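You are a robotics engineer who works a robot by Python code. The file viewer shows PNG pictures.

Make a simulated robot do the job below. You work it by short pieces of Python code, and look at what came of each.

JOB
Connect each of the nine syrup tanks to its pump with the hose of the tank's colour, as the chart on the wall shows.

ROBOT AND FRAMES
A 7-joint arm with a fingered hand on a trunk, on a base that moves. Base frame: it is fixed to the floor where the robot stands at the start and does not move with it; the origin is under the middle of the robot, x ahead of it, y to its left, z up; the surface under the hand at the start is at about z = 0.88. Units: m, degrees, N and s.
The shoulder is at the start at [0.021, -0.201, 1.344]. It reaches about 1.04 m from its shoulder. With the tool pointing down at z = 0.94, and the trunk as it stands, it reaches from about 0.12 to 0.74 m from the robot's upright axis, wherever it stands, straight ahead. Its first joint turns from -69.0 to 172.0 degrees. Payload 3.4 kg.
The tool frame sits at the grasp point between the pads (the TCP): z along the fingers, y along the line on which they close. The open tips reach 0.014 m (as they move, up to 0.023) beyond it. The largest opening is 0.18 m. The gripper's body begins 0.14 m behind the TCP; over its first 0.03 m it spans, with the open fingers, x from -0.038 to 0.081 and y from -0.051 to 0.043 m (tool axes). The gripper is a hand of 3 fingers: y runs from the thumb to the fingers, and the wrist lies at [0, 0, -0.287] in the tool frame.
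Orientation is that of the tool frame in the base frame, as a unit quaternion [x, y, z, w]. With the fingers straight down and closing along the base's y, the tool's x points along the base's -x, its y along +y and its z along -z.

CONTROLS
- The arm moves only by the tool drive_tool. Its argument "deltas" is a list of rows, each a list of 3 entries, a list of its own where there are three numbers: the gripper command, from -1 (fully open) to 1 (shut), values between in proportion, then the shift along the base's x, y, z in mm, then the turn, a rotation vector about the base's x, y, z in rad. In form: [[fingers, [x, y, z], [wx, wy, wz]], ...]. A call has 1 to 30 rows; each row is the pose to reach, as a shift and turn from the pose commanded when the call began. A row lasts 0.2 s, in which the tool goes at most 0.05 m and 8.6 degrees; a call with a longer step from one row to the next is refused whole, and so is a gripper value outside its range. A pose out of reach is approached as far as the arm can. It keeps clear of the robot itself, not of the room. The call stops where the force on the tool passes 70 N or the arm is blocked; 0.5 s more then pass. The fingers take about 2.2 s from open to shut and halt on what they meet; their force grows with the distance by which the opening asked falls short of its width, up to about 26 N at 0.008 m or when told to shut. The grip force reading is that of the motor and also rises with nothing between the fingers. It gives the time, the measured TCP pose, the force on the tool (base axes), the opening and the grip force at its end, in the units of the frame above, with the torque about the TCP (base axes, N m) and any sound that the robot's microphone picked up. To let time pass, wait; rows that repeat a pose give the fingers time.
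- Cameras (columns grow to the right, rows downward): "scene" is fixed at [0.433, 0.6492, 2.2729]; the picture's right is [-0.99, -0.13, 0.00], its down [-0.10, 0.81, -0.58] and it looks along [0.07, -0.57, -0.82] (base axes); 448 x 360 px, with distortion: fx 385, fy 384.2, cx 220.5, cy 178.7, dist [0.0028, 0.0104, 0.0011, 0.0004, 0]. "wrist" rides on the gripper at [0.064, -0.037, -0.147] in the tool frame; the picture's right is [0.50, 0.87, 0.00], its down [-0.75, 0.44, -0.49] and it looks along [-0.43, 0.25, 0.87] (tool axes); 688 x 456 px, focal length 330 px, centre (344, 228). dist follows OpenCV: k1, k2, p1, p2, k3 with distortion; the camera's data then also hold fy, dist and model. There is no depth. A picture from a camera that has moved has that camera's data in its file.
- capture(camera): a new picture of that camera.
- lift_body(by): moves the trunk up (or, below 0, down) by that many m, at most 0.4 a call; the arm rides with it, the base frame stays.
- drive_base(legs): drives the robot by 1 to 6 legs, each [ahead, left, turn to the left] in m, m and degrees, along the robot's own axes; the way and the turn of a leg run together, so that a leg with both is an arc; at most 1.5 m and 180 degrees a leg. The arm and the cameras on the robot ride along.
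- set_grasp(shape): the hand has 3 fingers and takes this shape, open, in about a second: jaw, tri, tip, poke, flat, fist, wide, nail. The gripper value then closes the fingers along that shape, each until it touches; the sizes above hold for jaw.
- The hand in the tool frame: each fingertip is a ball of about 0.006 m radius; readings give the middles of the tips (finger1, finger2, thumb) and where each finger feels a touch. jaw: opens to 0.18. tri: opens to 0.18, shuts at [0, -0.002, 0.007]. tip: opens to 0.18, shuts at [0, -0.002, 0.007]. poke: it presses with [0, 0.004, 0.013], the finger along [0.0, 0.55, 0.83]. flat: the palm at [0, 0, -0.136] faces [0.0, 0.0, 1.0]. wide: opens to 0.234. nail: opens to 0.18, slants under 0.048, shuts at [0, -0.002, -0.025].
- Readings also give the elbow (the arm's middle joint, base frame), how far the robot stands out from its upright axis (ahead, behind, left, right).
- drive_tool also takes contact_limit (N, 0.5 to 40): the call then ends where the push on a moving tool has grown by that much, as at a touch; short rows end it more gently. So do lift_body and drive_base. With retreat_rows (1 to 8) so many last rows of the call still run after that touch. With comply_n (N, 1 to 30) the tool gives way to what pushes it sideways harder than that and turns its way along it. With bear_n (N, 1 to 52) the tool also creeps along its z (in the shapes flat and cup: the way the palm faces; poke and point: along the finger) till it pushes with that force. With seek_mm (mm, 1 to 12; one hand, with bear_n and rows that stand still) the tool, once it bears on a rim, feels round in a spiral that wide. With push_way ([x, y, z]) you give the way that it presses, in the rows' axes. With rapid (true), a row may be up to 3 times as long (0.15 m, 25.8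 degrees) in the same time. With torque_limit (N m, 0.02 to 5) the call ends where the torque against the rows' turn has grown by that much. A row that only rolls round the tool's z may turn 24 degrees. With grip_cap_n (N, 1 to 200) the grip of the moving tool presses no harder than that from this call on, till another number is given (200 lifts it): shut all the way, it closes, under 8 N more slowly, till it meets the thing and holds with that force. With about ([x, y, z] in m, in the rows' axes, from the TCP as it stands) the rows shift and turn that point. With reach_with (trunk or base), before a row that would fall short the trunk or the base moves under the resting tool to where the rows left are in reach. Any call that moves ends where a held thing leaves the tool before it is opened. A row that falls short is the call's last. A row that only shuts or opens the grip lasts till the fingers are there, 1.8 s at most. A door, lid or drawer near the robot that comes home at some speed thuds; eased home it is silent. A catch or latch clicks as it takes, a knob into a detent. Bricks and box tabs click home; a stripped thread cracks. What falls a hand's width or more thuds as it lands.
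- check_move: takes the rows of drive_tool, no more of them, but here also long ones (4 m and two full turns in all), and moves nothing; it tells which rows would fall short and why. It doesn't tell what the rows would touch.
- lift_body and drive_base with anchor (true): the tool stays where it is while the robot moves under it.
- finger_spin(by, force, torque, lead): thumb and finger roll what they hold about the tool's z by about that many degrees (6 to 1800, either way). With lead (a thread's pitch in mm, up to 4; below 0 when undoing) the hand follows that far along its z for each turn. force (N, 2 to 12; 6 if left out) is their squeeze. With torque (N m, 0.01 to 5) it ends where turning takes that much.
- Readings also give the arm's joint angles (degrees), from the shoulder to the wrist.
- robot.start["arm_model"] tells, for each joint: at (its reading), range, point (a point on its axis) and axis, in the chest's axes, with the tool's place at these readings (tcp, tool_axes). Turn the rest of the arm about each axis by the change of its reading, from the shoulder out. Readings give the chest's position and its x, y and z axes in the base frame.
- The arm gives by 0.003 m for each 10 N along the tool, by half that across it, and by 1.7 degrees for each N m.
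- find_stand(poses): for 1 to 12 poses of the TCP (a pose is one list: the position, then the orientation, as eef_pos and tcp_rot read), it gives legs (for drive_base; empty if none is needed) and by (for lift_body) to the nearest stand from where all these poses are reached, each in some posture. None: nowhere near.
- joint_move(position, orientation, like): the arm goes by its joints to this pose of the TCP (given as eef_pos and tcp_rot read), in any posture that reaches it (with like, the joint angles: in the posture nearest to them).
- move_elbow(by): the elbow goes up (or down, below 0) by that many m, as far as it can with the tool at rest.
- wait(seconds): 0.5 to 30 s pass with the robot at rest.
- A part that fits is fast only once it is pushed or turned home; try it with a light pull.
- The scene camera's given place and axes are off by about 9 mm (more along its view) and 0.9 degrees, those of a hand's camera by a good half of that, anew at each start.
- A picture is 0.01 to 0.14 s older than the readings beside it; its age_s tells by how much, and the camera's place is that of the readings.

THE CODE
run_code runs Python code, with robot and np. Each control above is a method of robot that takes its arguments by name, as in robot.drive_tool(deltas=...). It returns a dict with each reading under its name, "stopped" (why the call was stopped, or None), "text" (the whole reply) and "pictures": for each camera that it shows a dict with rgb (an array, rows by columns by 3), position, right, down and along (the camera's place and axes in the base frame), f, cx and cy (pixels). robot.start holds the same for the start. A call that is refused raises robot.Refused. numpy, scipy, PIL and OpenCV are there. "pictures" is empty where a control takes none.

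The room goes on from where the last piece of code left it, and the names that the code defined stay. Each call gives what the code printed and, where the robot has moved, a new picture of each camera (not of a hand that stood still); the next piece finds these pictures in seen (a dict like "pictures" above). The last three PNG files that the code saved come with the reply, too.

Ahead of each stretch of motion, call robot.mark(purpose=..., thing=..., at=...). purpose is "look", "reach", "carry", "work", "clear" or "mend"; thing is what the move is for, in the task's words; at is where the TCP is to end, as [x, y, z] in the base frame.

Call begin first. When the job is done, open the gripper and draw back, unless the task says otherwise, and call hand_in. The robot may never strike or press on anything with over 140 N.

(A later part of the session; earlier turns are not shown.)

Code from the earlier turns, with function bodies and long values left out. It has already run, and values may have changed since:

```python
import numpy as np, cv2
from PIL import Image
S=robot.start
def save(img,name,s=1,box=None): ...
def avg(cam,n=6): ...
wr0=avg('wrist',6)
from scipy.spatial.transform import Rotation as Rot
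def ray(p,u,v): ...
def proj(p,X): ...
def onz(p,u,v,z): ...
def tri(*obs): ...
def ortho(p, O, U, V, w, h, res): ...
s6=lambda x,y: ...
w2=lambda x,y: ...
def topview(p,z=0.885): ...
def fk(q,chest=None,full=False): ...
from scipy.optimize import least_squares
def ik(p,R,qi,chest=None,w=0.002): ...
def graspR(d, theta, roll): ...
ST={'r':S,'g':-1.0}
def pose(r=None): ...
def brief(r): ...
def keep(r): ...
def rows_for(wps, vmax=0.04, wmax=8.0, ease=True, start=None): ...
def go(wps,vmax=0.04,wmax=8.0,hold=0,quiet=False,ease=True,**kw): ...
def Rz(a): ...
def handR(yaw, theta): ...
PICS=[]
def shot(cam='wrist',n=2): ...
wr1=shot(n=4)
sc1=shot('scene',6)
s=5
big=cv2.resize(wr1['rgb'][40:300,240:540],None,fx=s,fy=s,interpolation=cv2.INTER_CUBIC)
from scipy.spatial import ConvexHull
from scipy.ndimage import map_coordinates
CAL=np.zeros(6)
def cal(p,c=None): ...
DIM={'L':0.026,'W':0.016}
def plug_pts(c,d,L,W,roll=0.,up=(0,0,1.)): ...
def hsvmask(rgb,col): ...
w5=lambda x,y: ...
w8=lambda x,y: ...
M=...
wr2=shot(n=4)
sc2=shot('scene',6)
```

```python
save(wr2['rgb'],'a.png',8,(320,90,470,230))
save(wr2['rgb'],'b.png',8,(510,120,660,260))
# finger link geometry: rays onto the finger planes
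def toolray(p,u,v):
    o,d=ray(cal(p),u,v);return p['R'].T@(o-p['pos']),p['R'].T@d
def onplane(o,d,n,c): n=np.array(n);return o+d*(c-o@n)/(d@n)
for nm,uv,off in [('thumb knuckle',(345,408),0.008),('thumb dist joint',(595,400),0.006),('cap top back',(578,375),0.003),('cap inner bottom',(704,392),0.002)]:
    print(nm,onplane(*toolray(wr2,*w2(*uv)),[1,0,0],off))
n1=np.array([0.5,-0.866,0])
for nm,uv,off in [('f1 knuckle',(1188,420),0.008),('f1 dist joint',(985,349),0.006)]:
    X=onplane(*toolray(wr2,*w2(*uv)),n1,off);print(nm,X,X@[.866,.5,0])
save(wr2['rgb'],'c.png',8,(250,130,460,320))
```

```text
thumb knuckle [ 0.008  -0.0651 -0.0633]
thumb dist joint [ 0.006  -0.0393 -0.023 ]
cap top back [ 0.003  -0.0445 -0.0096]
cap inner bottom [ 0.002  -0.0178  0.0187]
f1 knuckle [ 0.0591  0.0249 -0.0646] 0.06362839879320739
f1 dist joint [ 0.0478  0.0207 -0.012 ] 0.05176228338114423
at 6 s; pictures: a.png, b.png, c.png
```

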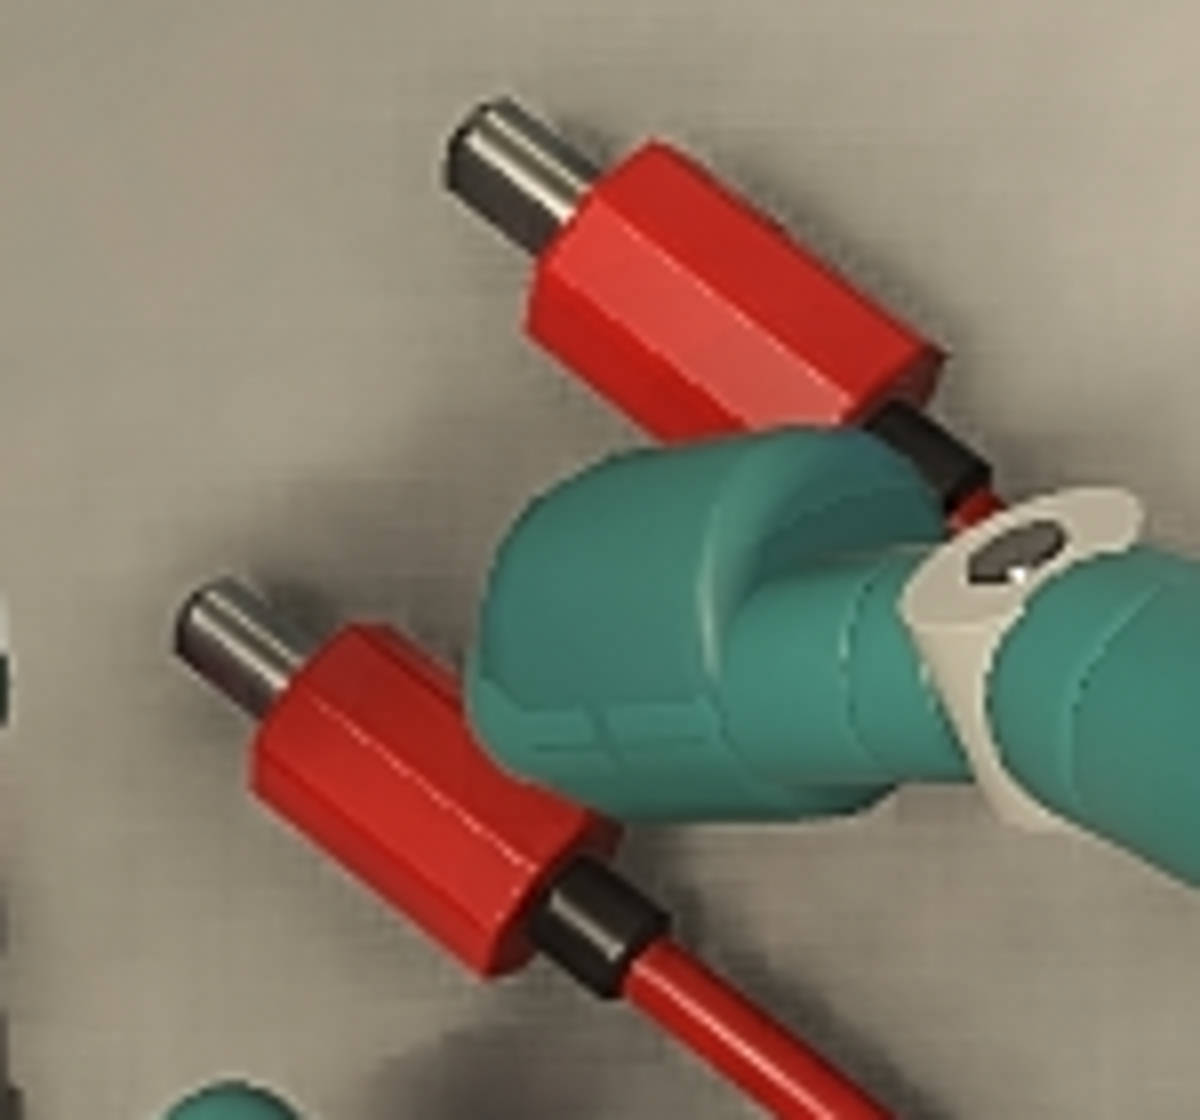

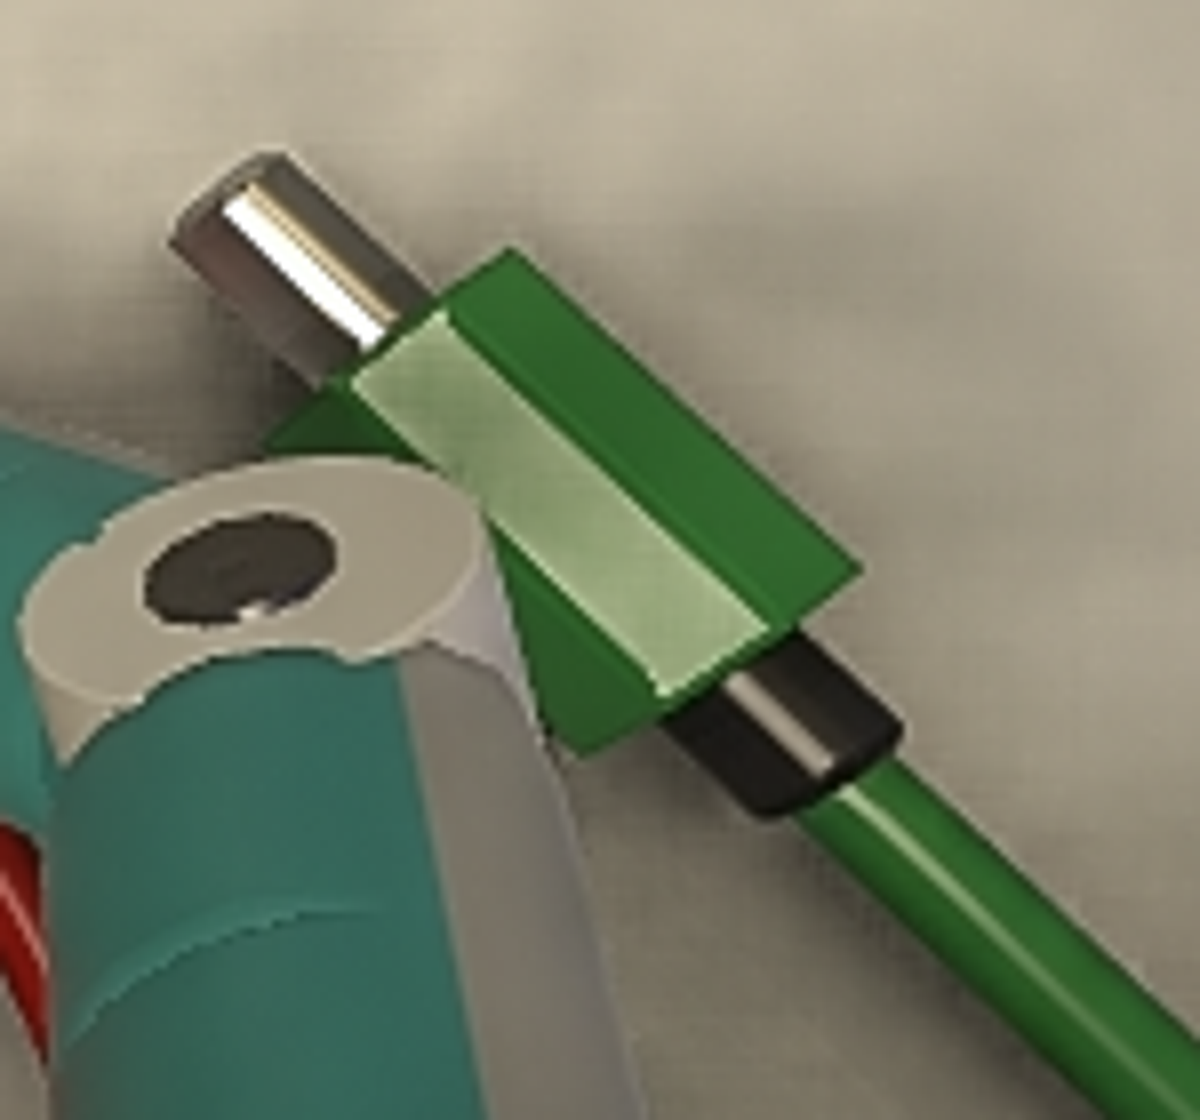

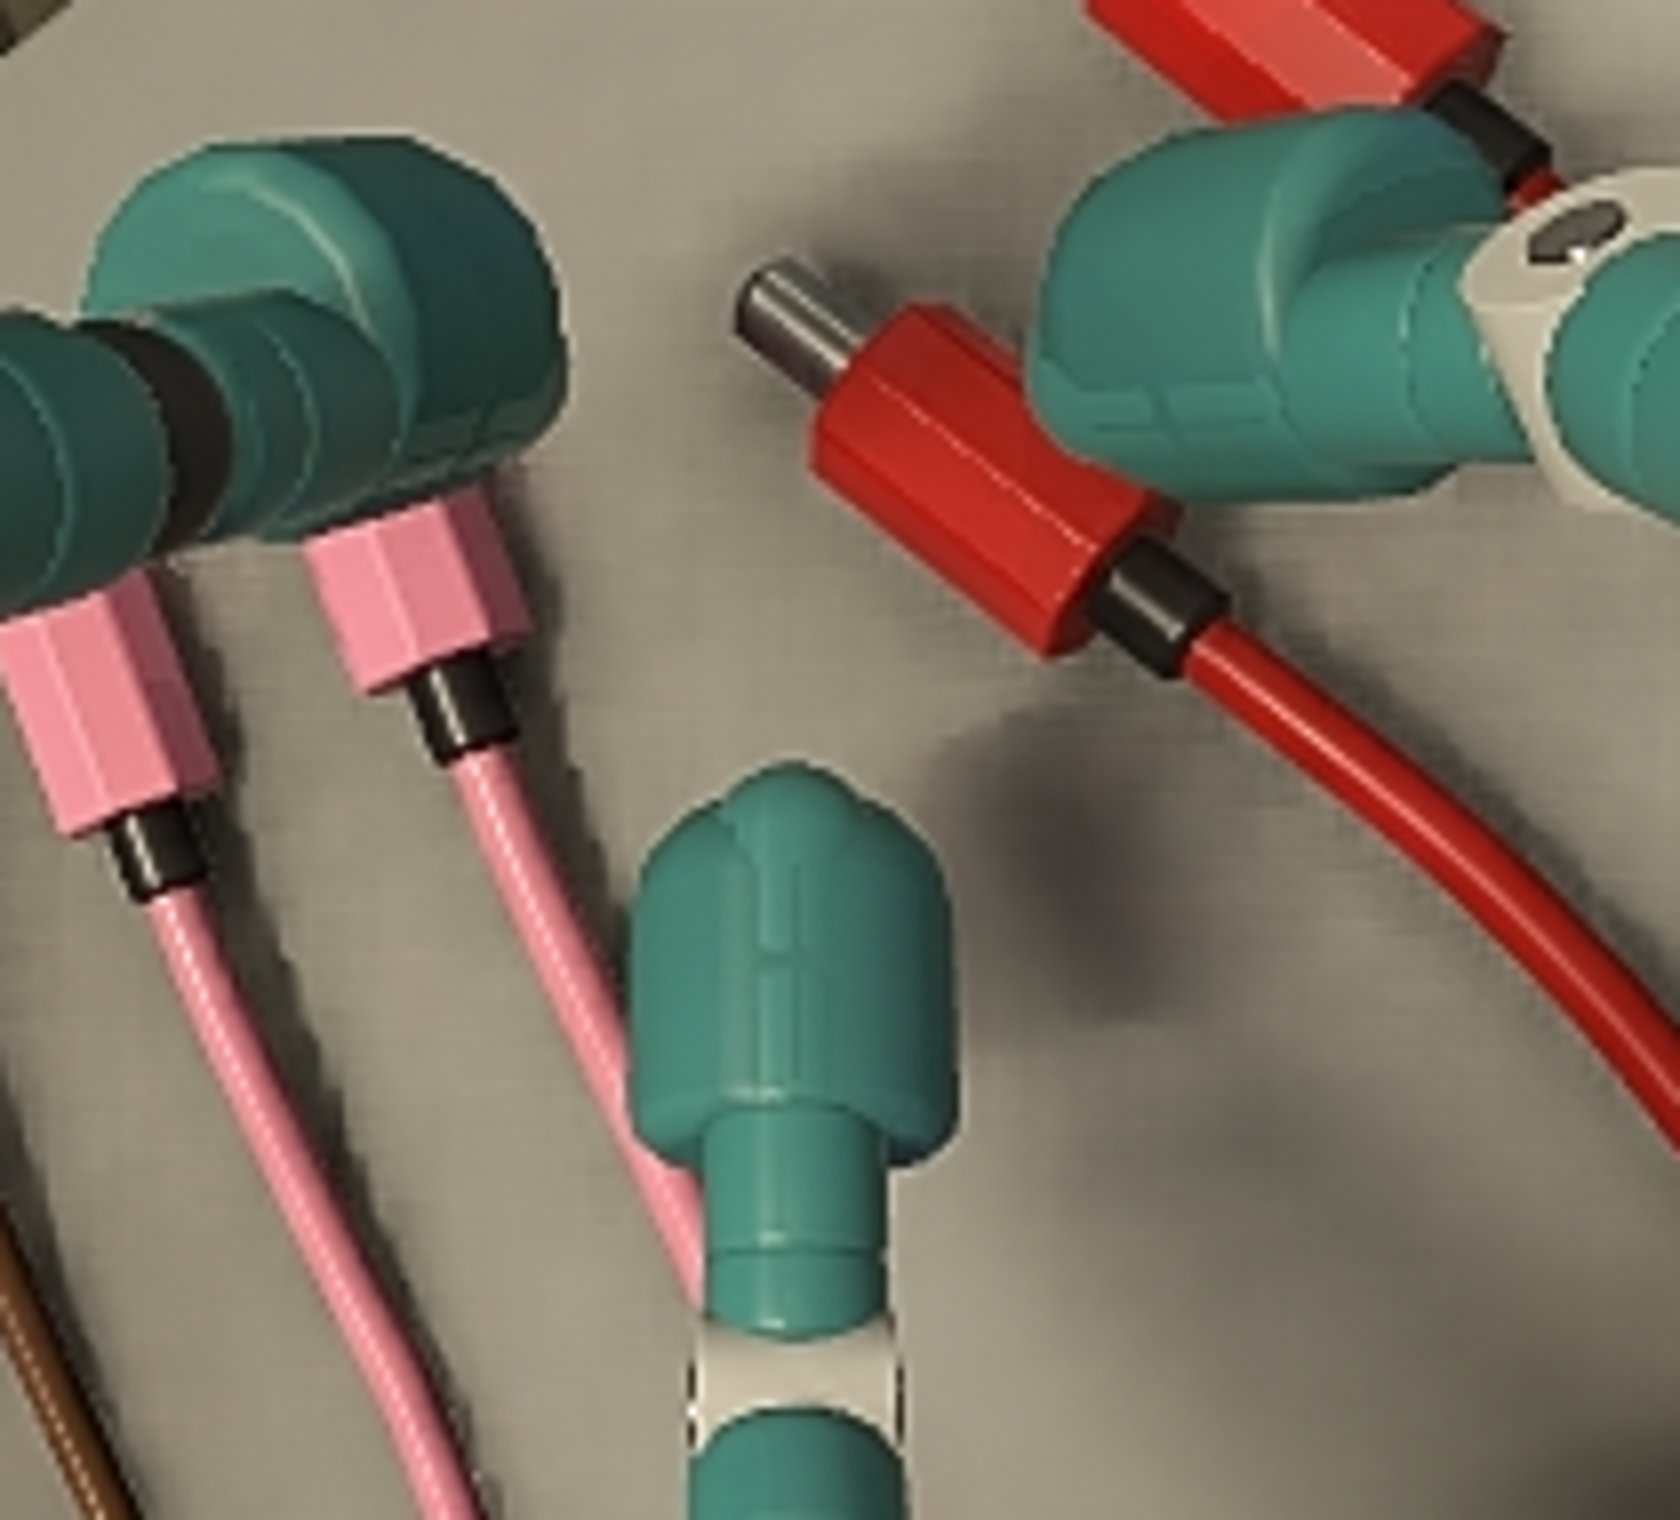

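```python
def labimg(p):
    if 'lab' not in p: p['lab']=cv2.GaussianBlur(cv2.cvtColor(p['rgb'].astype(np.float32)/255,cv2.COLOR_RGB2Lab),(0,0),0.6)
    return p['lab']
def samp(img,uv): return np.stack([map_coordinates(img[...,k],[uv[...,1],uv[...,0]],order=1,mode='nearest') for k in range(img.shape[2])],-1)
def hull_samples(p,V,step=1.5):
    uv=proj(p,V);h=ConvexHull(uv).vertices;out=[]
    for a,b in zip(h,np.roll(h,-1)):
        e=uv[b]-uv[a];l=np.linalg.norm(e);n=max(int(l/step),0)
        for t in (np.arange(n)+.5)/max(n,1): out.append((a,b,t,e[1]/l,-e[0]/l))
    return np.array(out)
def hull_eval(p,V,hs):
    uv=proj(p,V);a=hs[:,0].astype(int);b=hs[:,1].astype(int)
    return uv[a]+(uv[b]-uv[a])*hs[:,2:3]
def chroma_edges(p,pts,nrm,hue,rng=3.0,skipteal=True):
    lab=labimg(p);ts=np.arange(-rng-1.5,rng+1.51,0.25)
    pr=samp(lab,pts[:,None,:]+ts[None,:,None]*nrm[:,None,:])
    c=pr[...,1:]@hue
    g=-(c[:,4:]-c[:,:-4]);tc=ts[2:-2];g=g*(np.abs(tc)<=rng)
    k=np.clip(g.argmax(1),1,g.shape[1]-2);i=np.arange(len(k))
    lo=np.clip(k-4,0,g.shape[1]-1);t=np.zeros(len(k))
    for j in i:
        s=slice(max(k[j]-4,0),k[j]+5);w=np.clip(g[j,s]-0.4*g[j,k[j]],0,None)+1e-9;t[j]=(w*tc[s]).sum()/w.sum()
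    outside=samp(lab,pts+(t[:,None]+2.5)*nrm);inside=samp(lab,pts+(t[:,None]-2)*nrm)
    ok=(g[i,k]>3)&(np.abs(t)<rng-0.1)
    ci=inside[:,1:]-BG;ok&=(ci@hue)/np.linalg.norm(ci,axis=1)>0.9
    if skipteal: ok&=np.linalg.norm(outside[:,1:]-BG,axis=1)<14
    H,W=lab.shape[:2];ok&=(pts[:,0]>4)&(pts[:,0]<W-4)&(pts[:,1]>4)&(pts[:,1]<H-4)
    return pts+t[:,None]*nrm,ok
BG=np.array([0.,8.])
def huevec(p,c):
    uv=proj(cal(p),c)[0];x=samp(labimg(p),uv+np.random.RandomState(0).uniform(-2,2,(30,2)));v=np.median(x[:,1:],0)-BG;return v/np.linalg.norm(v)
def dirv(yaw,pitch=0): y,t=np.radians([yaw,pitch]);return np.array([np.cos(y)*np.cos(t),np.sin(y)*np.cos(t),np.sin(t)])
print(np.median(labimg(wr2)[20:100,500:650].reshape(-1,3),0))
def init_plug(p,back,tip,z=0.884):
    a=onz(cal(p),*back,z);b=onz(cal(p),*tip,z);d=(b-a)/np.linalg.norm(b-a)
    return np.r_[(a+d*0.0205)[:2],np.degrees(np.arctan2(d[1],d[0]))%360],np.linalg.norm(b-a)
I={'redA':(w5(784,513),w5(581,323)),'redB':(w5(954,327),w5(748,105)),'greenB':(w5(1443,577),w5(1272,323)),'pinkB':(w5(403,549),w5(320,286))}
PL={k:init_plug(wr1,*v)[0] for k,v in I.items()};print({k:init_plug(wr1,*v) for k,v in I.items()})
def fit_one(p,x,z,rngs=(6,4,3,2),L=None,W=None,hue=None):
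    L=L or DIM['L'];W=W or DIM['W'];pc=cal(p);x=np.array(x,float)
    hue=huevec(p,[x[0],x[1],z]) if hue is None else hue
    f=lambda x:plug_pts(np.array([x[0],x[1],z]),dirv(x[2]),L,W)
    for rg in rngs:
        hs=hull_samples(pc,f(x),1.0);e,ok=chroma_edges(p,hull_eval(pc,f(x),hs),hs[:,3:],hue,rg)
        res=lambda x:((hull_eval(pc,f(x),hs)-e)*hs[:,3:]).sum(1)[ok]
        r=least_squares(res,x,loss='soft_l1',f_scale=0.4,x_scale=[.001,.001,3]);x=r.x
    return x,hs[ok],e[ok],np.sqrt(np.mean(r.fun**2)),ok.mean()
OBS=[]
for nm,views in {'redA':(wr0,wr1,wr2),'redB':(wr0,wr1,wr2),'greenB':(wr0,wr1,wr2),'pinkB':(wr1,)}.items():
    for p in views:
        x,hs,e,rms,fr=fit_one(p,PL[nm],0.882);print(nm,x,round(rms,2),round(fr,2));OBS.append((nm,p,hs,e))
```

```text
[72.7145 -0.1143 11.8455]
{'redA': (array([  0.3117,   0.0057, 201.0077]), np.float64(0.047889139809571664)), 'redB': (array([  0.2974,   0.0441, 197.5448]), np.float64(0.04869091532428586)), 'greenB': (array([  0.3673,   0.0976, 190.2422]), np.float64(0.04864518426418487)), 'pinkB': (array([  0.2842,  -0.0485, 168.8035]), np.float64(0.04779713252739695))}
redA [  0.3105   0.0044 201.4766] 0.18 1.0
redA [  0.3113   0.0045 201.9691] 0.29 1.0
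redA [  0.3094   0.0035 201.548 ] 0.8 0.77
redB [  0.2949   0.0432 198.9433] 0.21 1.0
redB [  0.2959   0.0433 198.5042] 0.29 1.0
redB [  0.2941   0.0424 198.6613] 0.4 0.72
greenB [  0.3647   0.098  191.7309] 0.24 1.0
greenB [  0.3665   0.0977 191.1818] 0.44 1.0
greenB [  0.3643   0.0971 190.8359] 0.48 0.82
pinkB [  0.2832  -0.0497 170.5787] 0.27 1.0
at 6 s; pictures: none, as the robot has not moved
```

```python
# far landmarks seen in several views: counter corner, hose loop ends are vague, so use plugs of other colours as well
EX={'blueA':(wr1,w2(463,618),w2(418,553)),'blueB':(wr1,w2(505,596),w2(472,515)),'brownB':(wr2,w2(522,566),w2(500,455)),'tealA':(wr0,w2(1080,288),w2(1139,266)),'tealB':(wr0,w2(1091,333),w2(1151,312)),'greenA':(wr0,w8(312,832),w8(410,609))}
for k,(p,a,b) in EX.items(): PL[k]=init_plug(p,a,b)[0]
for nm,views in {'blueB':(wr1,wr2),'brownB':(wr1,wr2),'pinkB':(wr0,wr2),'greenA':(wr0,wr1)}.items():
    for p in views:
        x,hs,e,rms,fr=fit_one(p,PL[nm],0.882);print(nm,x,round(rms,2),round(fr,2))
        if rms<0.7 and fr>0.5: OBS.append((nm,p,hs,e))
names=sorted({o[0] for o in OBS})
views=[wr0,wr1,wr2]
def resid(v):
    c=v[:6];L,W,z,bias=v[6:10];X=v[10:10+3*len(names)].reshape(-1,3);D=v[10+3*len(names):].reshape(-1,6);out=[]
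    for nm,p,hs,e in OBS:
        x=X[names.index(nm)];i=[id(a) for a in views].index(id(p));pc=cal(p,c+D[i])
        out.append((((hull_eval(pc,plug_pts(np.array([x[0],x[1],z]),dirv(x[2]),L,W),hs)-e)*hs[:,3:]).sum(1)+bias)/1.0)
    out.append(c[:3]/0.003);out.append(c[3:]/0.005);out.append(D[:,:3].ravel()/0.0003);out.append(D[:,3:].ravel()/0.0007)
    # finger 2 centre line
    pc=cal(wr2,c);f=wr2['tips'][1];out.append((proj(pc,wr2['pos']+wr2['R']@f)[0,:1]-(250+793/8-.5))/0.5)
    d=0.0065;uv=proj(pc,wr2['pos']+wr2['R']@f)[0];dep=(wr2['pos']+wr2['R']@f-pc['position'])@pc['along']
    resid.top=uv[1]-0.006*330/dep-(130+762/8-.5)
    return np.concatenate(out)
v0=np.r_[np.zeros(6),0.026,0.016,0.882,0,np.concatenate([PL[n] for n in names]),np.zeros(18)]
xs=np.r_[[.001]*10,[.001,.001,1]*len(names),[.001]*18]
r=least_squares(resid,v0,loss='soft_l1',x_scale=xs);v=r.x
cov=np.linalg.inv(r.jac.T@r.jac);print(v[:10]);print(np.sqrt(np.diag(cov))[:10]);print(dict(zip(names,v[10:10+3*len(names)].reshape(-1,3))));resid(v);print(resid.top,np.sqrt(np.mean(r.fun**2)))
```

```text
blueB [  0.3534  -0.222  175.7526] 0.43 1.0
blueB [  0.3515  -0.2249 175.9954] 0.42 0.76
brownB [  0.2697  -0.1324 166.3374] 0.98 0.99
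brownB [  0.2675  -0.1328 164.5333] 0.21 0.97
pinkB [  0.2817  -0.0499 168.7689] 0.2 0.6
pinkB [  0.2802  -0.0504 170.9679] 0.54 0.52
greenA [  0.373    0.0742 192.0342] 0.26 0.79
greenA [  0.375    0.0745 191.9494] 0.72 0.7
[-0.0008  0.0045 -0.0045 -0.002   0.0001 -0.008   0.0258  0.0162  0.8871
 -0.0831]
[0.0007 0.0018 0.0019 0.0032 0.0032 0.0041 0.0002 0.0002 0.0018 0.1   ]
{'blueB': array([  0.3578,  -0.2245, 175.8289]), 'brownB': array([  0.2732,  -0.1337, 165.5936]), 'greenA': array([  0.376 ,   0.0733, 192.6388]), 'greenB': array([  0.3681,   0.0967, 191.3351]), 'pinkB': array([  0.2856,  -0.0516, 171.2686]), 'redA': array([  0.3137,   0.0028, 202.3493]), 'redB': array([  0.2981,   0.0416, 199.133 ])}
0.5141387671210111 0.4203151604116273
at 6 s; pictures: none, as the robot has not moved
```

```python
def resid2(v):
    o=resid(v);return np.r_[o,resid.top/0.7,(v[6]-0.026)/1e-4,(v[7]-0.016)/1e-4]
r=least_squares(resid2,v,loss='soft_l1',x_scale=xs);v=r.x;CAL=v[:6].copy();print(v[:10])
for n,x in zip(names,v[10:10+3*len(names)].reshape(-1,3)): PL[n]=x
ZP=v[8];print(PL)
def cap_pts(tip,rc=0.011,off=0.005,z0=-0.019,z1=0.004,rr=0.005):
    e=np.r_[tip[:2],0];e/=np.linalg.norm(e);c=tip+e*off;a=np.linspace(0,2*np.pi,32,endpoint=False);ring=np.stack([np.cos(a),np.sin(a),0*a],1)
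    out=[c+ring*rc+[0,0,z0]]
    for t in np.linspace(0,np.pi/2,5): out.append(c+ring*(rc-rr+rr*np.cos(t))+[0,0,z1-rr+rr*np.sin(t)])
    return np.vstack(out)
def ball_pts(tip,r=0.006):
    x=np.random.RandomState(1).randn(300,3);return tip+r*x/np.linalg.norm(x,axis=1)[:,None]
def overlay(p,box,s,shapes,name,pts=()):
    big=cv2.resize(p['rgb'][box[1]:box[3],box[0]:box[2]],None,fx=s,fy=s,interpolation=cv2.INTER_CUBIC);pc=cal(p)
    for V in shapes:
        uv=(proj(pc,V)-box[:2]+.5)*s-.5;h=ConvexHull(uv).vertices
        cv2.polylines(big,[np.round(uv[h]*16).astype(np.int32)],True,(255,255,0),1,cv2.LINE_AA,4)
    for X in pts:
        uv=(proj(pc,X)[0]-box[:2]+.5)*s-.5;cv2.drawMarker(big,tuple(np.round(uv).astype(int)),(0,255,255),cv2.MARKER_CROSS,10,1)
    Image.fromarray(big).save(name)
tw=lambda p,V:p['pos']+V@p['R'].T
overlay(wr2,(250,130,460,320),7,[tw(wr2,f(t)) for t in wr2['tips'] for f in (cap_pts,ball_pts)]+[plug_pts(np.r_[PL['redA'][:2],ZP],dirv(PL['redA'][2]),.026,.016)],'a.png')
overlay(wr0,(90,50,620,400),3,[tw(wr0,f(t)) for t in wr0['tips'] for f in (cap_pts,ball_pts)],'b.png')
```

```text
[-0.0008  0.0048 -0.0047 -0.0022  0.0001 -0.0085  0.0259  0.0162  0.8872
 -0.0675]
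{'redA': array([  0.3139,   0.0027, 202.3449]), 'redB': array([  0.2983,   0.0415, 199.1907]), 'greenB': array([  0.3682,   0.0968, 191.3535]), 'pinkB': array([  0.2858,  -0.0518, 171.2587]), 'blueA': array([  0.3543,  -0.2583, 182.7182]), 'blueB': array([  0.3581,  -0.2248, 176.0022]), 'brownB': array([  0.2734,  -0.134 , 165.5106]), 'tealA': array([  0.3452,   0.2088, 141.7183]), 'tealB': array([  0.3697,   0.2438, 141.0674]), 'greenA': array([  0.3762,   0.0732, 192.6101])}
at 6 s; pictures: a.png, b.png
```

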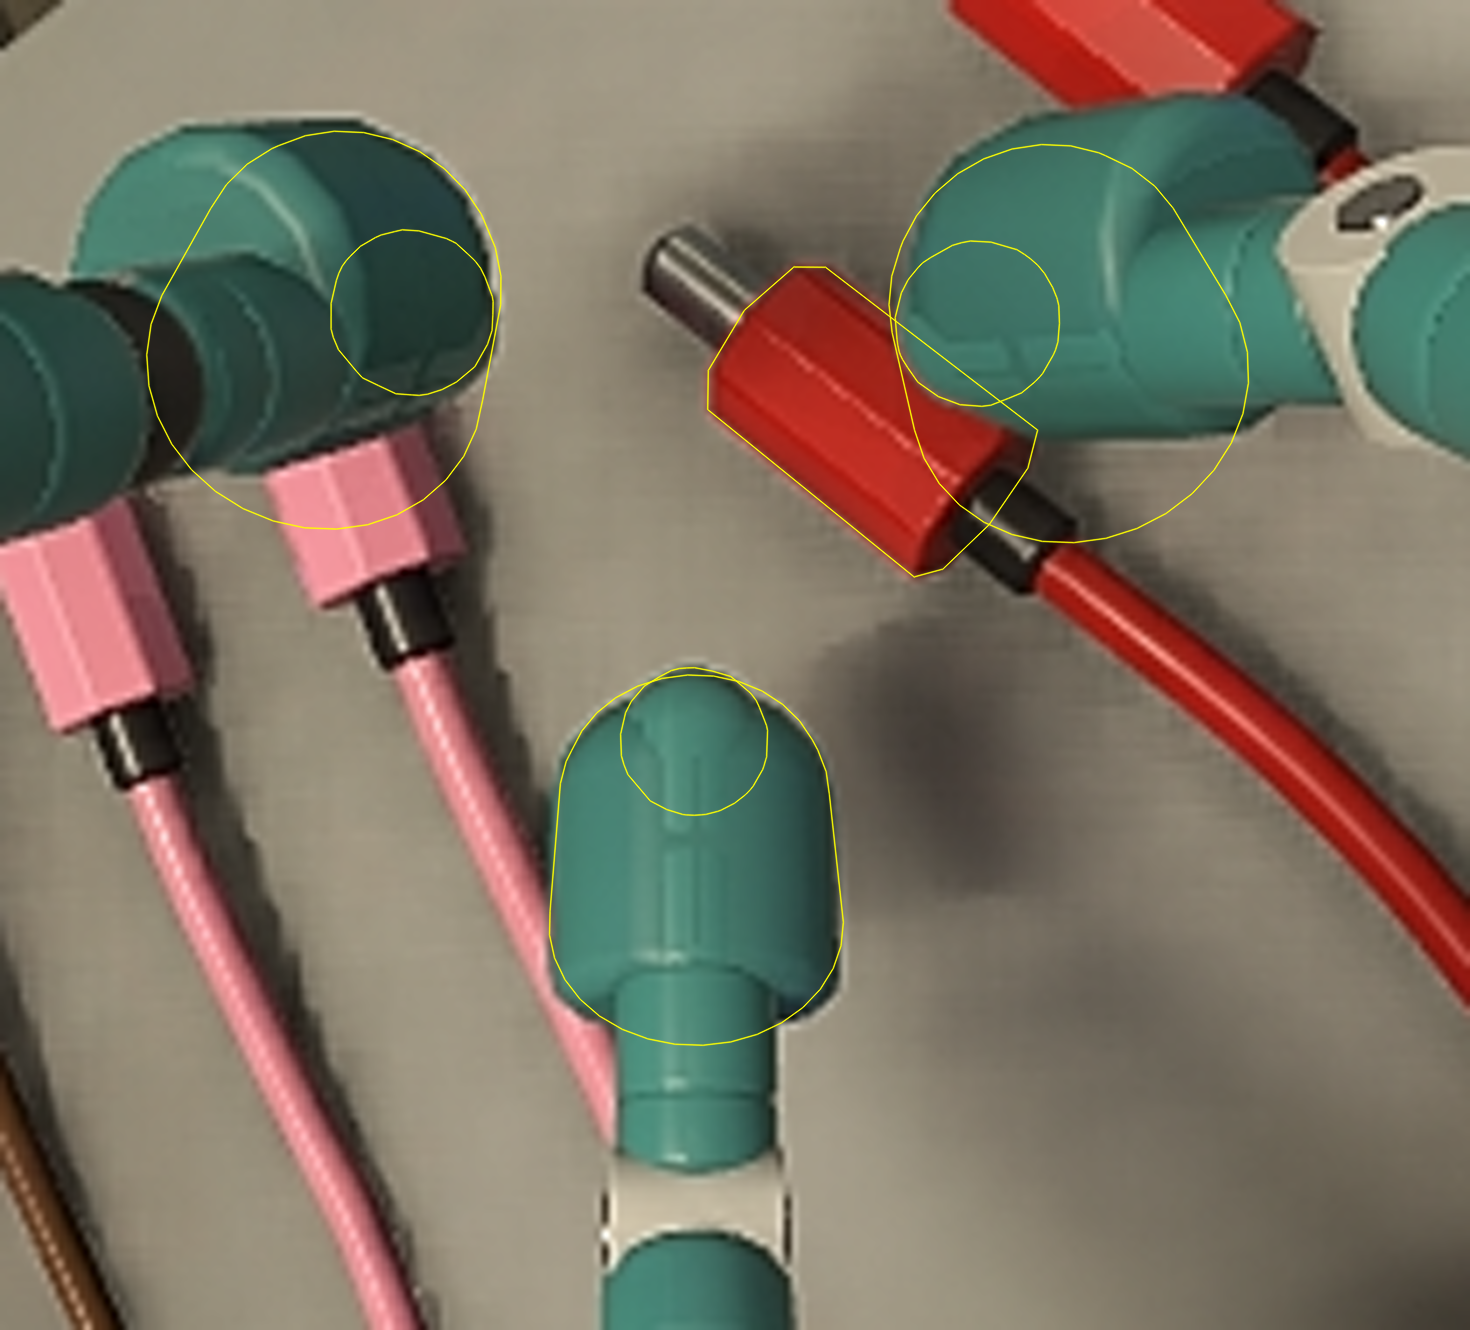

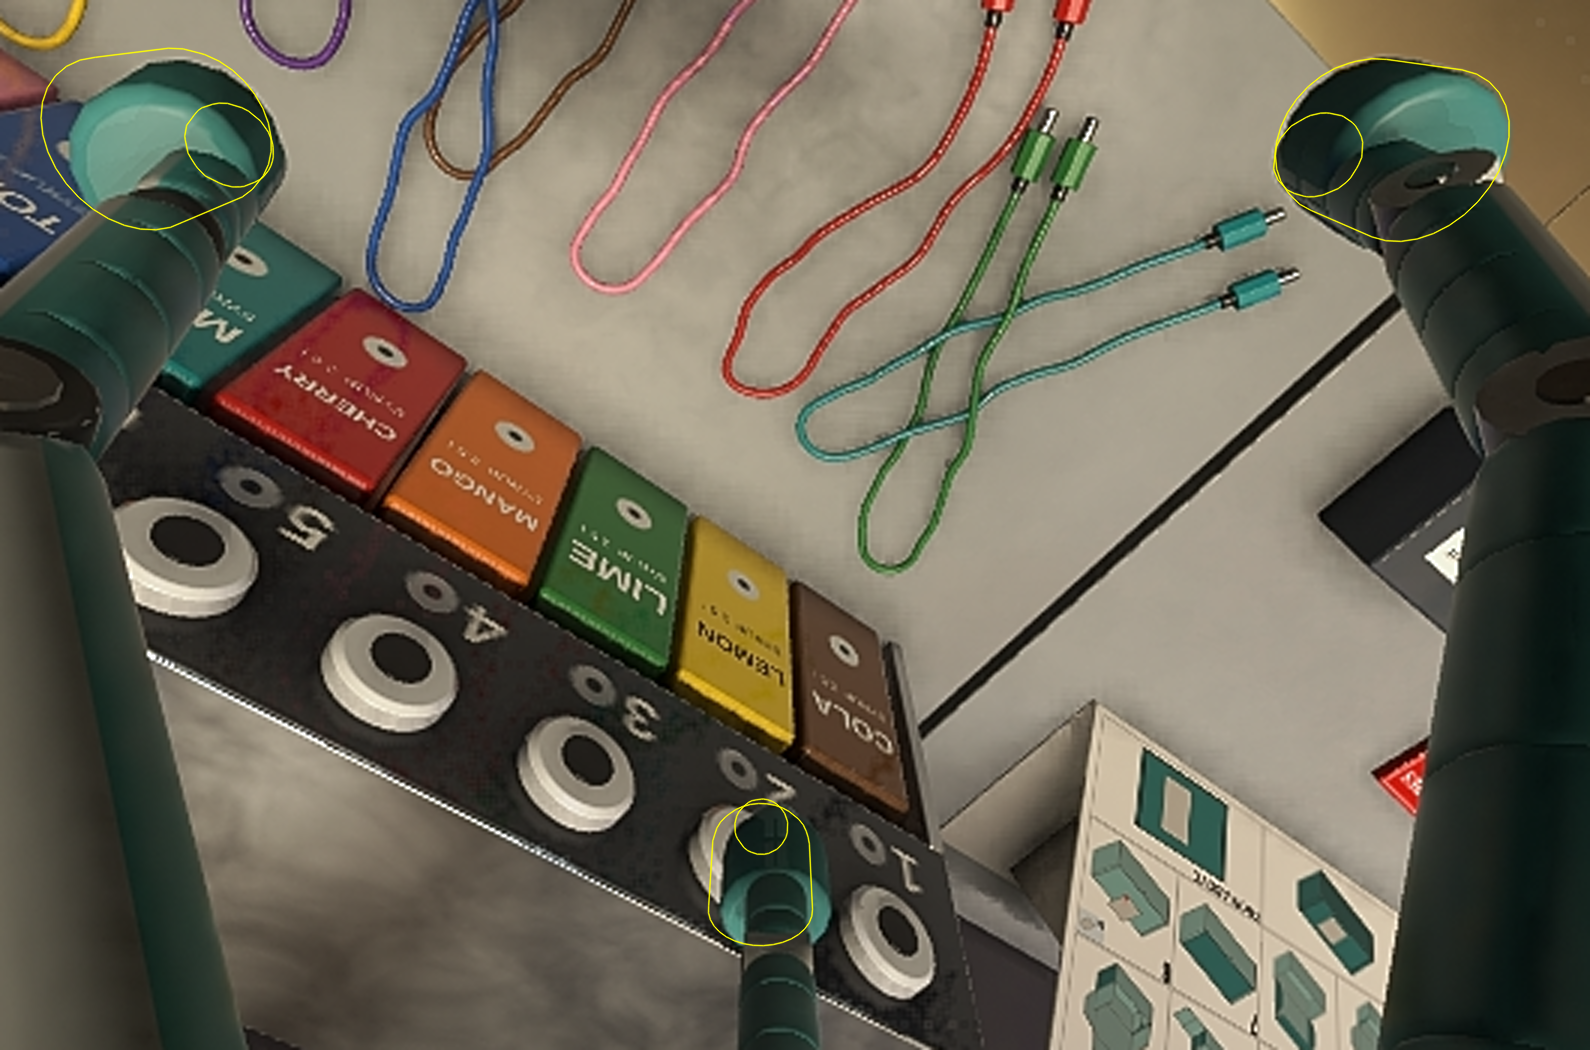

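```python
def cap_pts(tip,al=33,rc=0.011,off=0.005,z0=-0.019,z1=0.003,rr=0.005):
    e=np.r_[tip[:2],0];e/=np.linalg.norm(e);a_=np.radians(al);z=np.array([0,0,1.]);ax=-np.sin(a_)*e+np.cos(a_)*z;o=np.cos(a_)*e+np.sin(a_)*z;s=np.cross(ax,o)
    c=tip+o*off;a=np.linspace(0,2*np.pi,32,endpoint=False);ring=np.outer(np.cos(a),o)+np.outer(np.sin(a),s)
    out=[c+ring*rc+ax*z0]
    for t in np.linspace(0,np.pi/2,5): out.append(c+ring*(rc-rr+rr*np.cos(t))+ax*(z1-rr+rr*np.sin(t)))
    return np.vstack(out)
c8=lambda x,y:((x+.5)/8-.5+250,(y+.5)/8-.5+130)
sil={2:[(86,290),(100,240),(150,185),(210,145),(300,138),(400,138),(480,175),(540,240),(562,310),(400,503),(280,540)],
0:[(1040,290),(1090,190),(1180,132),(1300,113),(1390,108),(1470,150),(1500,200),(1130,490),(1250,502),(1400,495),(1450,470)],
1:[(632,950),(636,1130),(670,1160),(655,850),(700,810),(900,820),(945,900),(957,1100),(930,1160)]}
def sd(uv,q):
    eq=ConvexHull(uv).equations;return (q@eq[:,:2].T+eq[:,2]).max(1)
def rs(x):
    return np.concatenate([sd(proj(cal(wr2),tw(wr2,cap_pts(wr2['tips'][i],*x[:6])+[x[6],x[7],x[8]])),np.array([c8(*a) for a in v])) for i,v in sil.items()]+[x[6:]/0.001])
r=least_squares(rs,[33,.011,.005,-.019,.003,.005,0,0,0],x_scale=[5]+[.001]*8);CAPX=r.x[:6];print(r.x,np.sqrt(np.mean(r.fun**2)))
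overlay(wr2,(250,130,460,320),5,[tw(wr2,f(t)) for t in wr2['tips'] for f in (lambda t:cap_pts(t,*CAPX),ball_pts)],'a.png')
def tips_at(r): return np.array([[.866*r,.5*r,.007],[-.866*r,.5*r,.007],[0,-r,.007]])
for th in (30,35,40,45,50,55,60):
    t=np.radians(th);up=np.array([0,-np.cos(t),-np.sin(t)]);al=np.array([0,-np.sin(t),np.cos(t)])
    T=tips_at(0.0162);c=cap_pts(T[0],*CAPX);ct=cap_pts(T[2],*CAPX)
    print(th,'cap below ball centre %.4f'%(T[0]@up-(c@up).min()),'thumb ball up/along from side balls %.4f %.4f'%((T[2]-T[0])@up,(T[2]-T[0])@al),'thumb cap front from its ball %.4f'%((ct@al).max()-T[2]@al),'thumb cap low %.4f'%((ct@up).min()-T[2]@up))
```

```text
[30.5014  0.0116  0.0055 -0.018   0.0063  0.0102  0.0001  0.0003 -0.    ] 1.7329890990402126
30 cap below ball centre 0.0140 thumb ball up/along from side balls 0.0210 0.0121 thumb cap front from its ball 0.0142 thumb cap low -0.0048
35 cap below ball centre 0.0139 thumb ball up/along from side balls 0.0199 0.0139 thumb cap front from its ball 0.0149 thumb cap low -0.0050
40 cap below ball centre 0.0137 thumb ball up/along from side balls 0.0186 0.0156 thumb cap front from its ball 0.0154 thumb cap low -0.0052
45 cap below ball centre 0.0134 thumb ball up/along from side balls 0.0172 0.0172 thumb cap front from its ball 0.0158 thumb cap low -0.0054
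50 cap below ball centre 0.0130 thumb ball up/along from side balls 0.0156 0.0186 thumb cap front from its ball 0.0162 thumb cap low -0.0056
55 cap below ball centre 0.0126 thumb ball up/along from side balls 0.0139 0.0199 thumb cap front from its ball 0.0167 thumb cap low -0.0060
60 cap below ball centre 0.0124 thumb ball up/along from side balls 0.0122 0.0210 thumb cap front from its ball 0.0172 thumb cap low -0.0064
at 6 s; pictures: a.png
```

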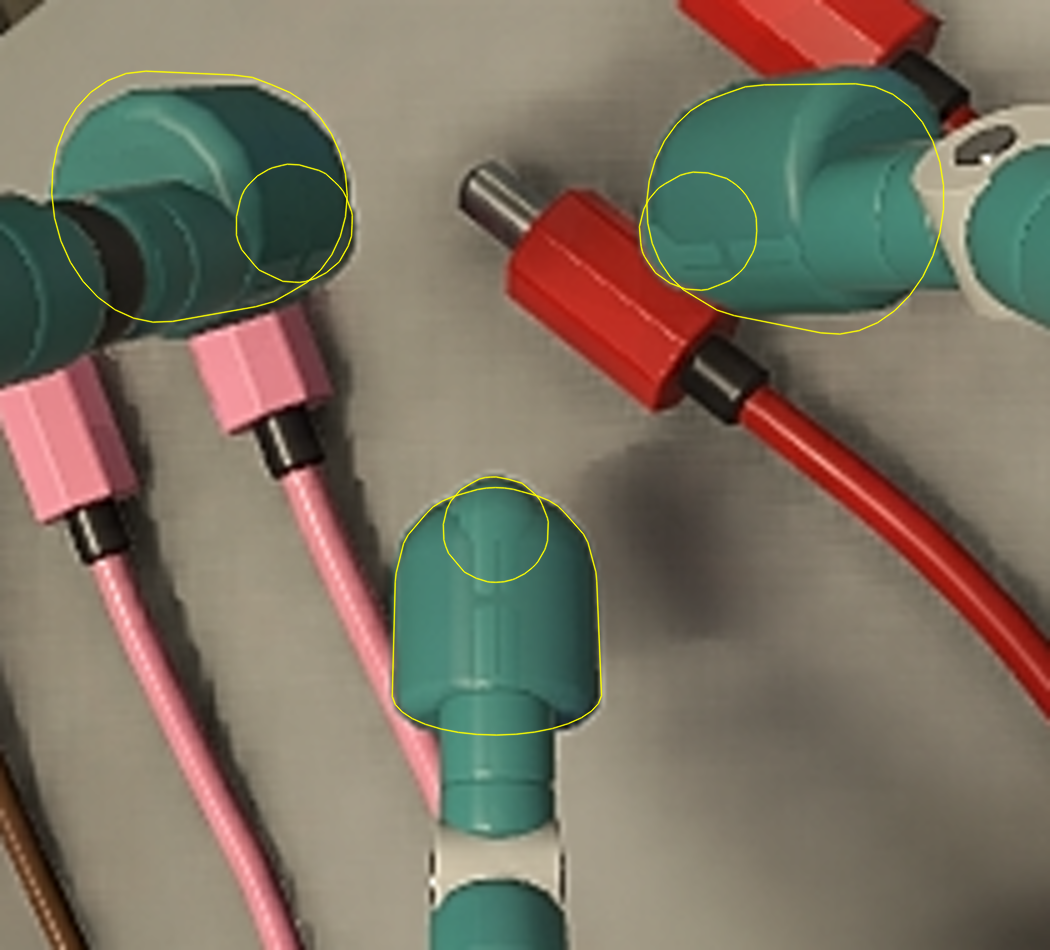

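```python
ZT=ZP-0.008
def grasp_pose(x,theta,s=-0.004,h=0.0,rr=0.0162):
    R=handR(x[2],theta);m=np.r_[x[:2],ZP+h]+dirv(x[2])*s
    return m-R@np.array([0,rr/2,0.007]),R
P,R=grasp_pose(PL['redA'],45);print(P)
robot.mark(purpose='reach',thing='cherry hose, first plug',at=P.tolist())
r=go([(P+[0,0,0.018],R,0.68)])
r=go([(P+[0,0,-0.003],R,0.68)],vmax=0.003,ease=False,contact_limit=3)
p,Rm=pose();print([(p+Rm@np.array(t)) for t in r['fingertips']],ZT)
wr3=shot();save(wr3['rgb'],'a.png',6,(250,110,470,320))
```

```text
[0.3169 0.004  0.8979]
{'time': 6.7, 'stopped': None, 'eef_pos': [0.3158, 0.0029, 0.9165], 'ft_force': [1.0, 0.1, 0.0], 'moment': [0.03, -0.01, 0.01], 'gripper_width': 0.0274, 'grip_force': 0.1, 'fingertips': [[0.0192, 0.0104, 0.0077], [-0.0177, 0.0098, 0.007], [0.0006, -0.0215, 0.0083]], 'joint angles': [82.8, 9.1, -109.3, 93.2, 120.6, -92.5, 57.9], 'elbow': [0.3992, -0.2284, 1.2863]}
    ["joints allow a turn about the tool's z of: [140.0, -230.0]"]
{'time': 8.8, 'stopped': "stopped in row 8: the force on the tool changed by as much as was asked; the commanded pose now lies on the row's line, as far along as the tool got", 'eef_pos': [0.3185, 0.0064, 0.8991], 'ft_force': [-0.2, -0.1, 2.6], 'moment': [-0.01, 0.02, 0.0], 'gripper_width': 0.0267, 'grip_force': 0.0, 'fingertips': [[0.0192, 0.0104, 0.0077], [-0.0177, 0.0098, 0.007], [0.0006, -0.0215, 0.0083]], 'joint angles': [81.0, 8.1, -109.8, 90.8, 119.4, -92.5, 57.0], 'elbow': [0.399, -0.2255, 1.276]}
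    ['touch: [[0.0158, 0.0129, 0.0151], [-0.0163, 0.013, 0.0157], -]', "joints allow a turn about the tool's z of: [140.0, -230.0]", "stopped in row 8: the force on the tool changed by as much as was asked; the commanded pose now lies on the row's line, as far along as the tool got"]
[array([0.3128, 0.0249, 0.8864]), array([ 0.327 , -0.0091,  0.8871]), array([ 0.2989, -0.0011,  0.9085])] 0.8792185610616914
at 9 s; pictures: scene, wrist, a.png
```

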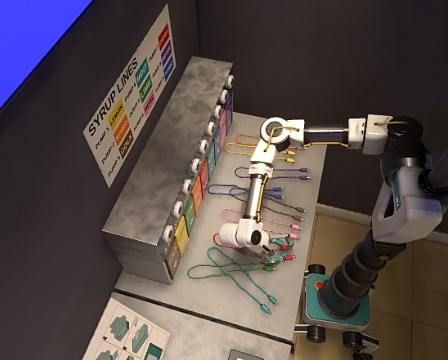

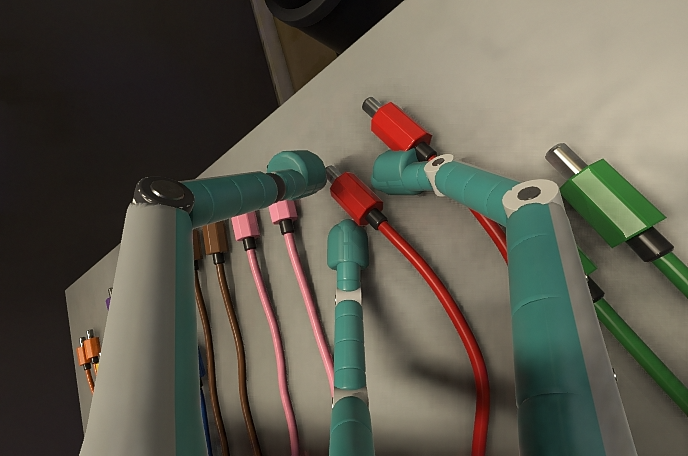

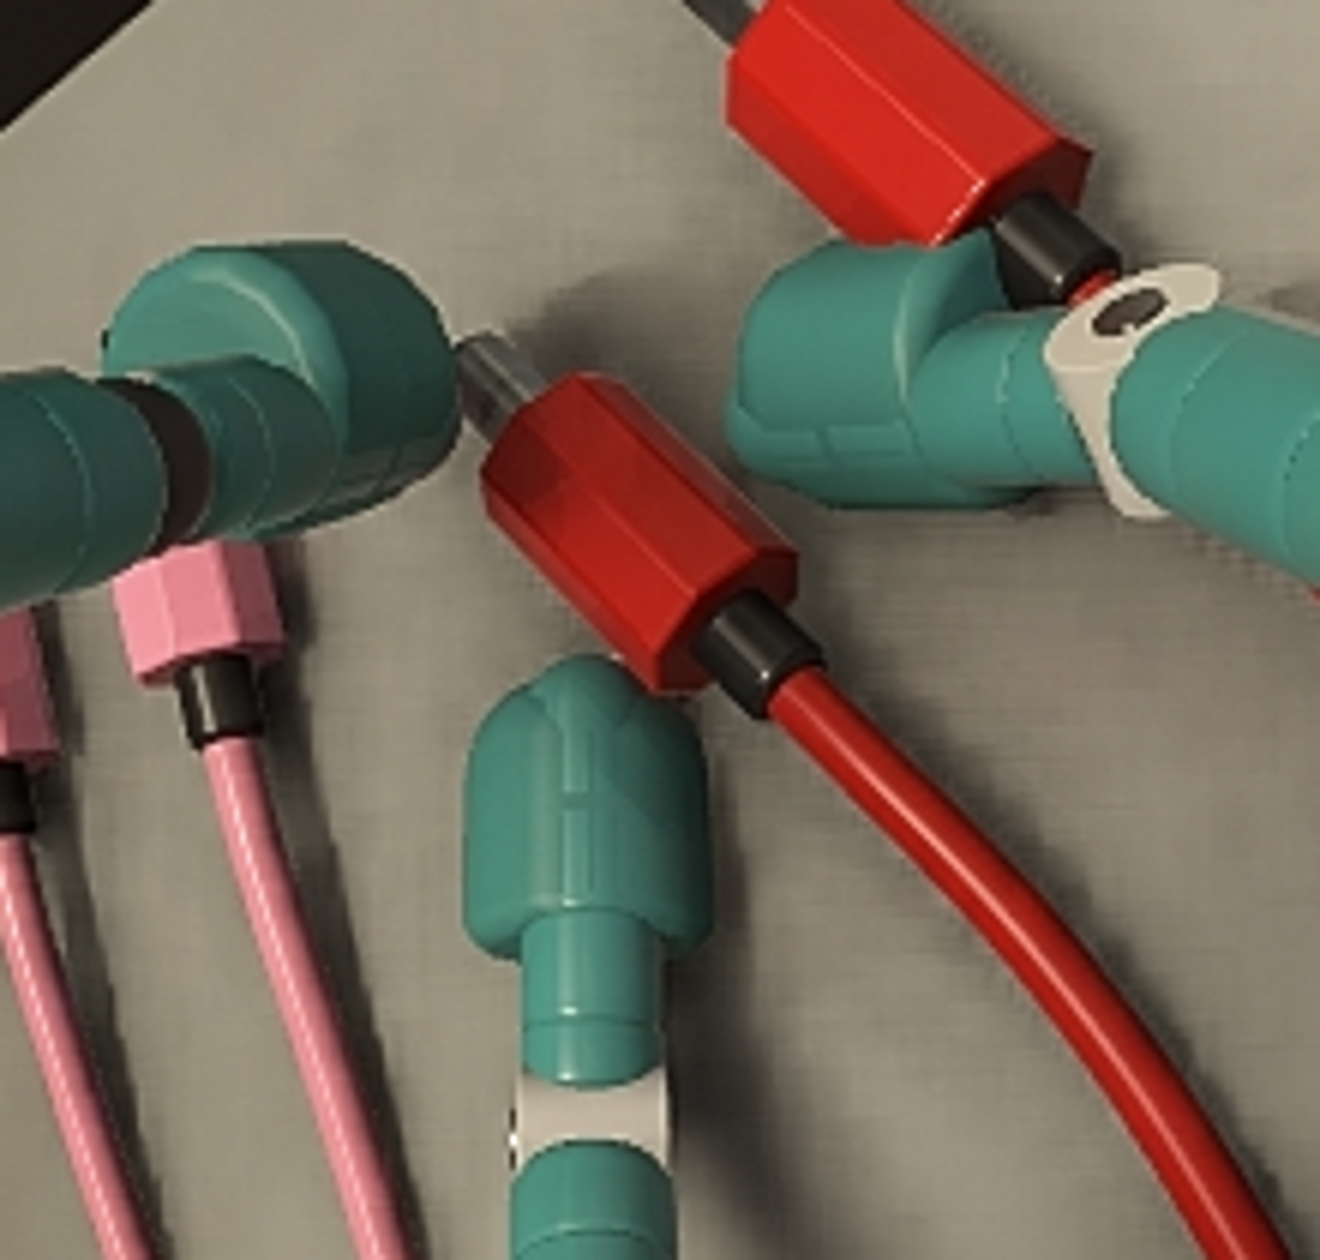

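```python
p,Rm=pose()
r=keep(robot.drive_tool(deltas=[[0.76,[-0.7,-1.8,-0.3],[0,0,0]],[0.85,[-0.7,-1.8,-1.3],[0,0,0]],[0.85,[-0.7,-1.8,-1.3],[0,0,0]],[0.85,[-0.7,-1.8,-1.3],[0,0,0]]]));ST['g']=0.85;brief(r)
p,Rm=pose();print([(p+Rm@np.array(t)) for t in r['fingertips']])
wr4=shot();save(wr4['rgb'],'a.png',6,(250,110,470,320))
```

```text
{'time': 9.8, 'stopped': None, 'eef_pos': [0.3174, 0.0018, 0.8989], 'ft_force': [0.8, -0.4, 3.5], 'moment': [0.01, 0.07, 0.01], 'gripper_width': 0.0203, 'grip_force': 22.1, 'fingertips': [[0.0106, 0.0036, 0.0066], [-0.0117, 0.0037, 0.0056], [0.0, -0.006, 0.0022]], 'joint angles': [80.9, 8.3, -109.9, 90.9, 119.5, -92.5, 57.5], 'elbow': [0.4007, -0.2276, 1.2734]}
    ['mean force: [-0.29, -0.18, 2.87]', 'touch: [[0.0078, 0.0043, 0.0055], [-0.0079, 0.0041, 0.0056], [0.0, -0.0038, 0.0069]]', "joints allow a turn about the tool's z of: [140.0, -230.0]"]
[array([0.3114, 0.0108, 0.8917]), array([ 0.3205, -0.0096,  0.8924]), array([ 0.312 , -0.0004,  0.9016])]
at 10 s; pictures: scene, wrist, a.png
```

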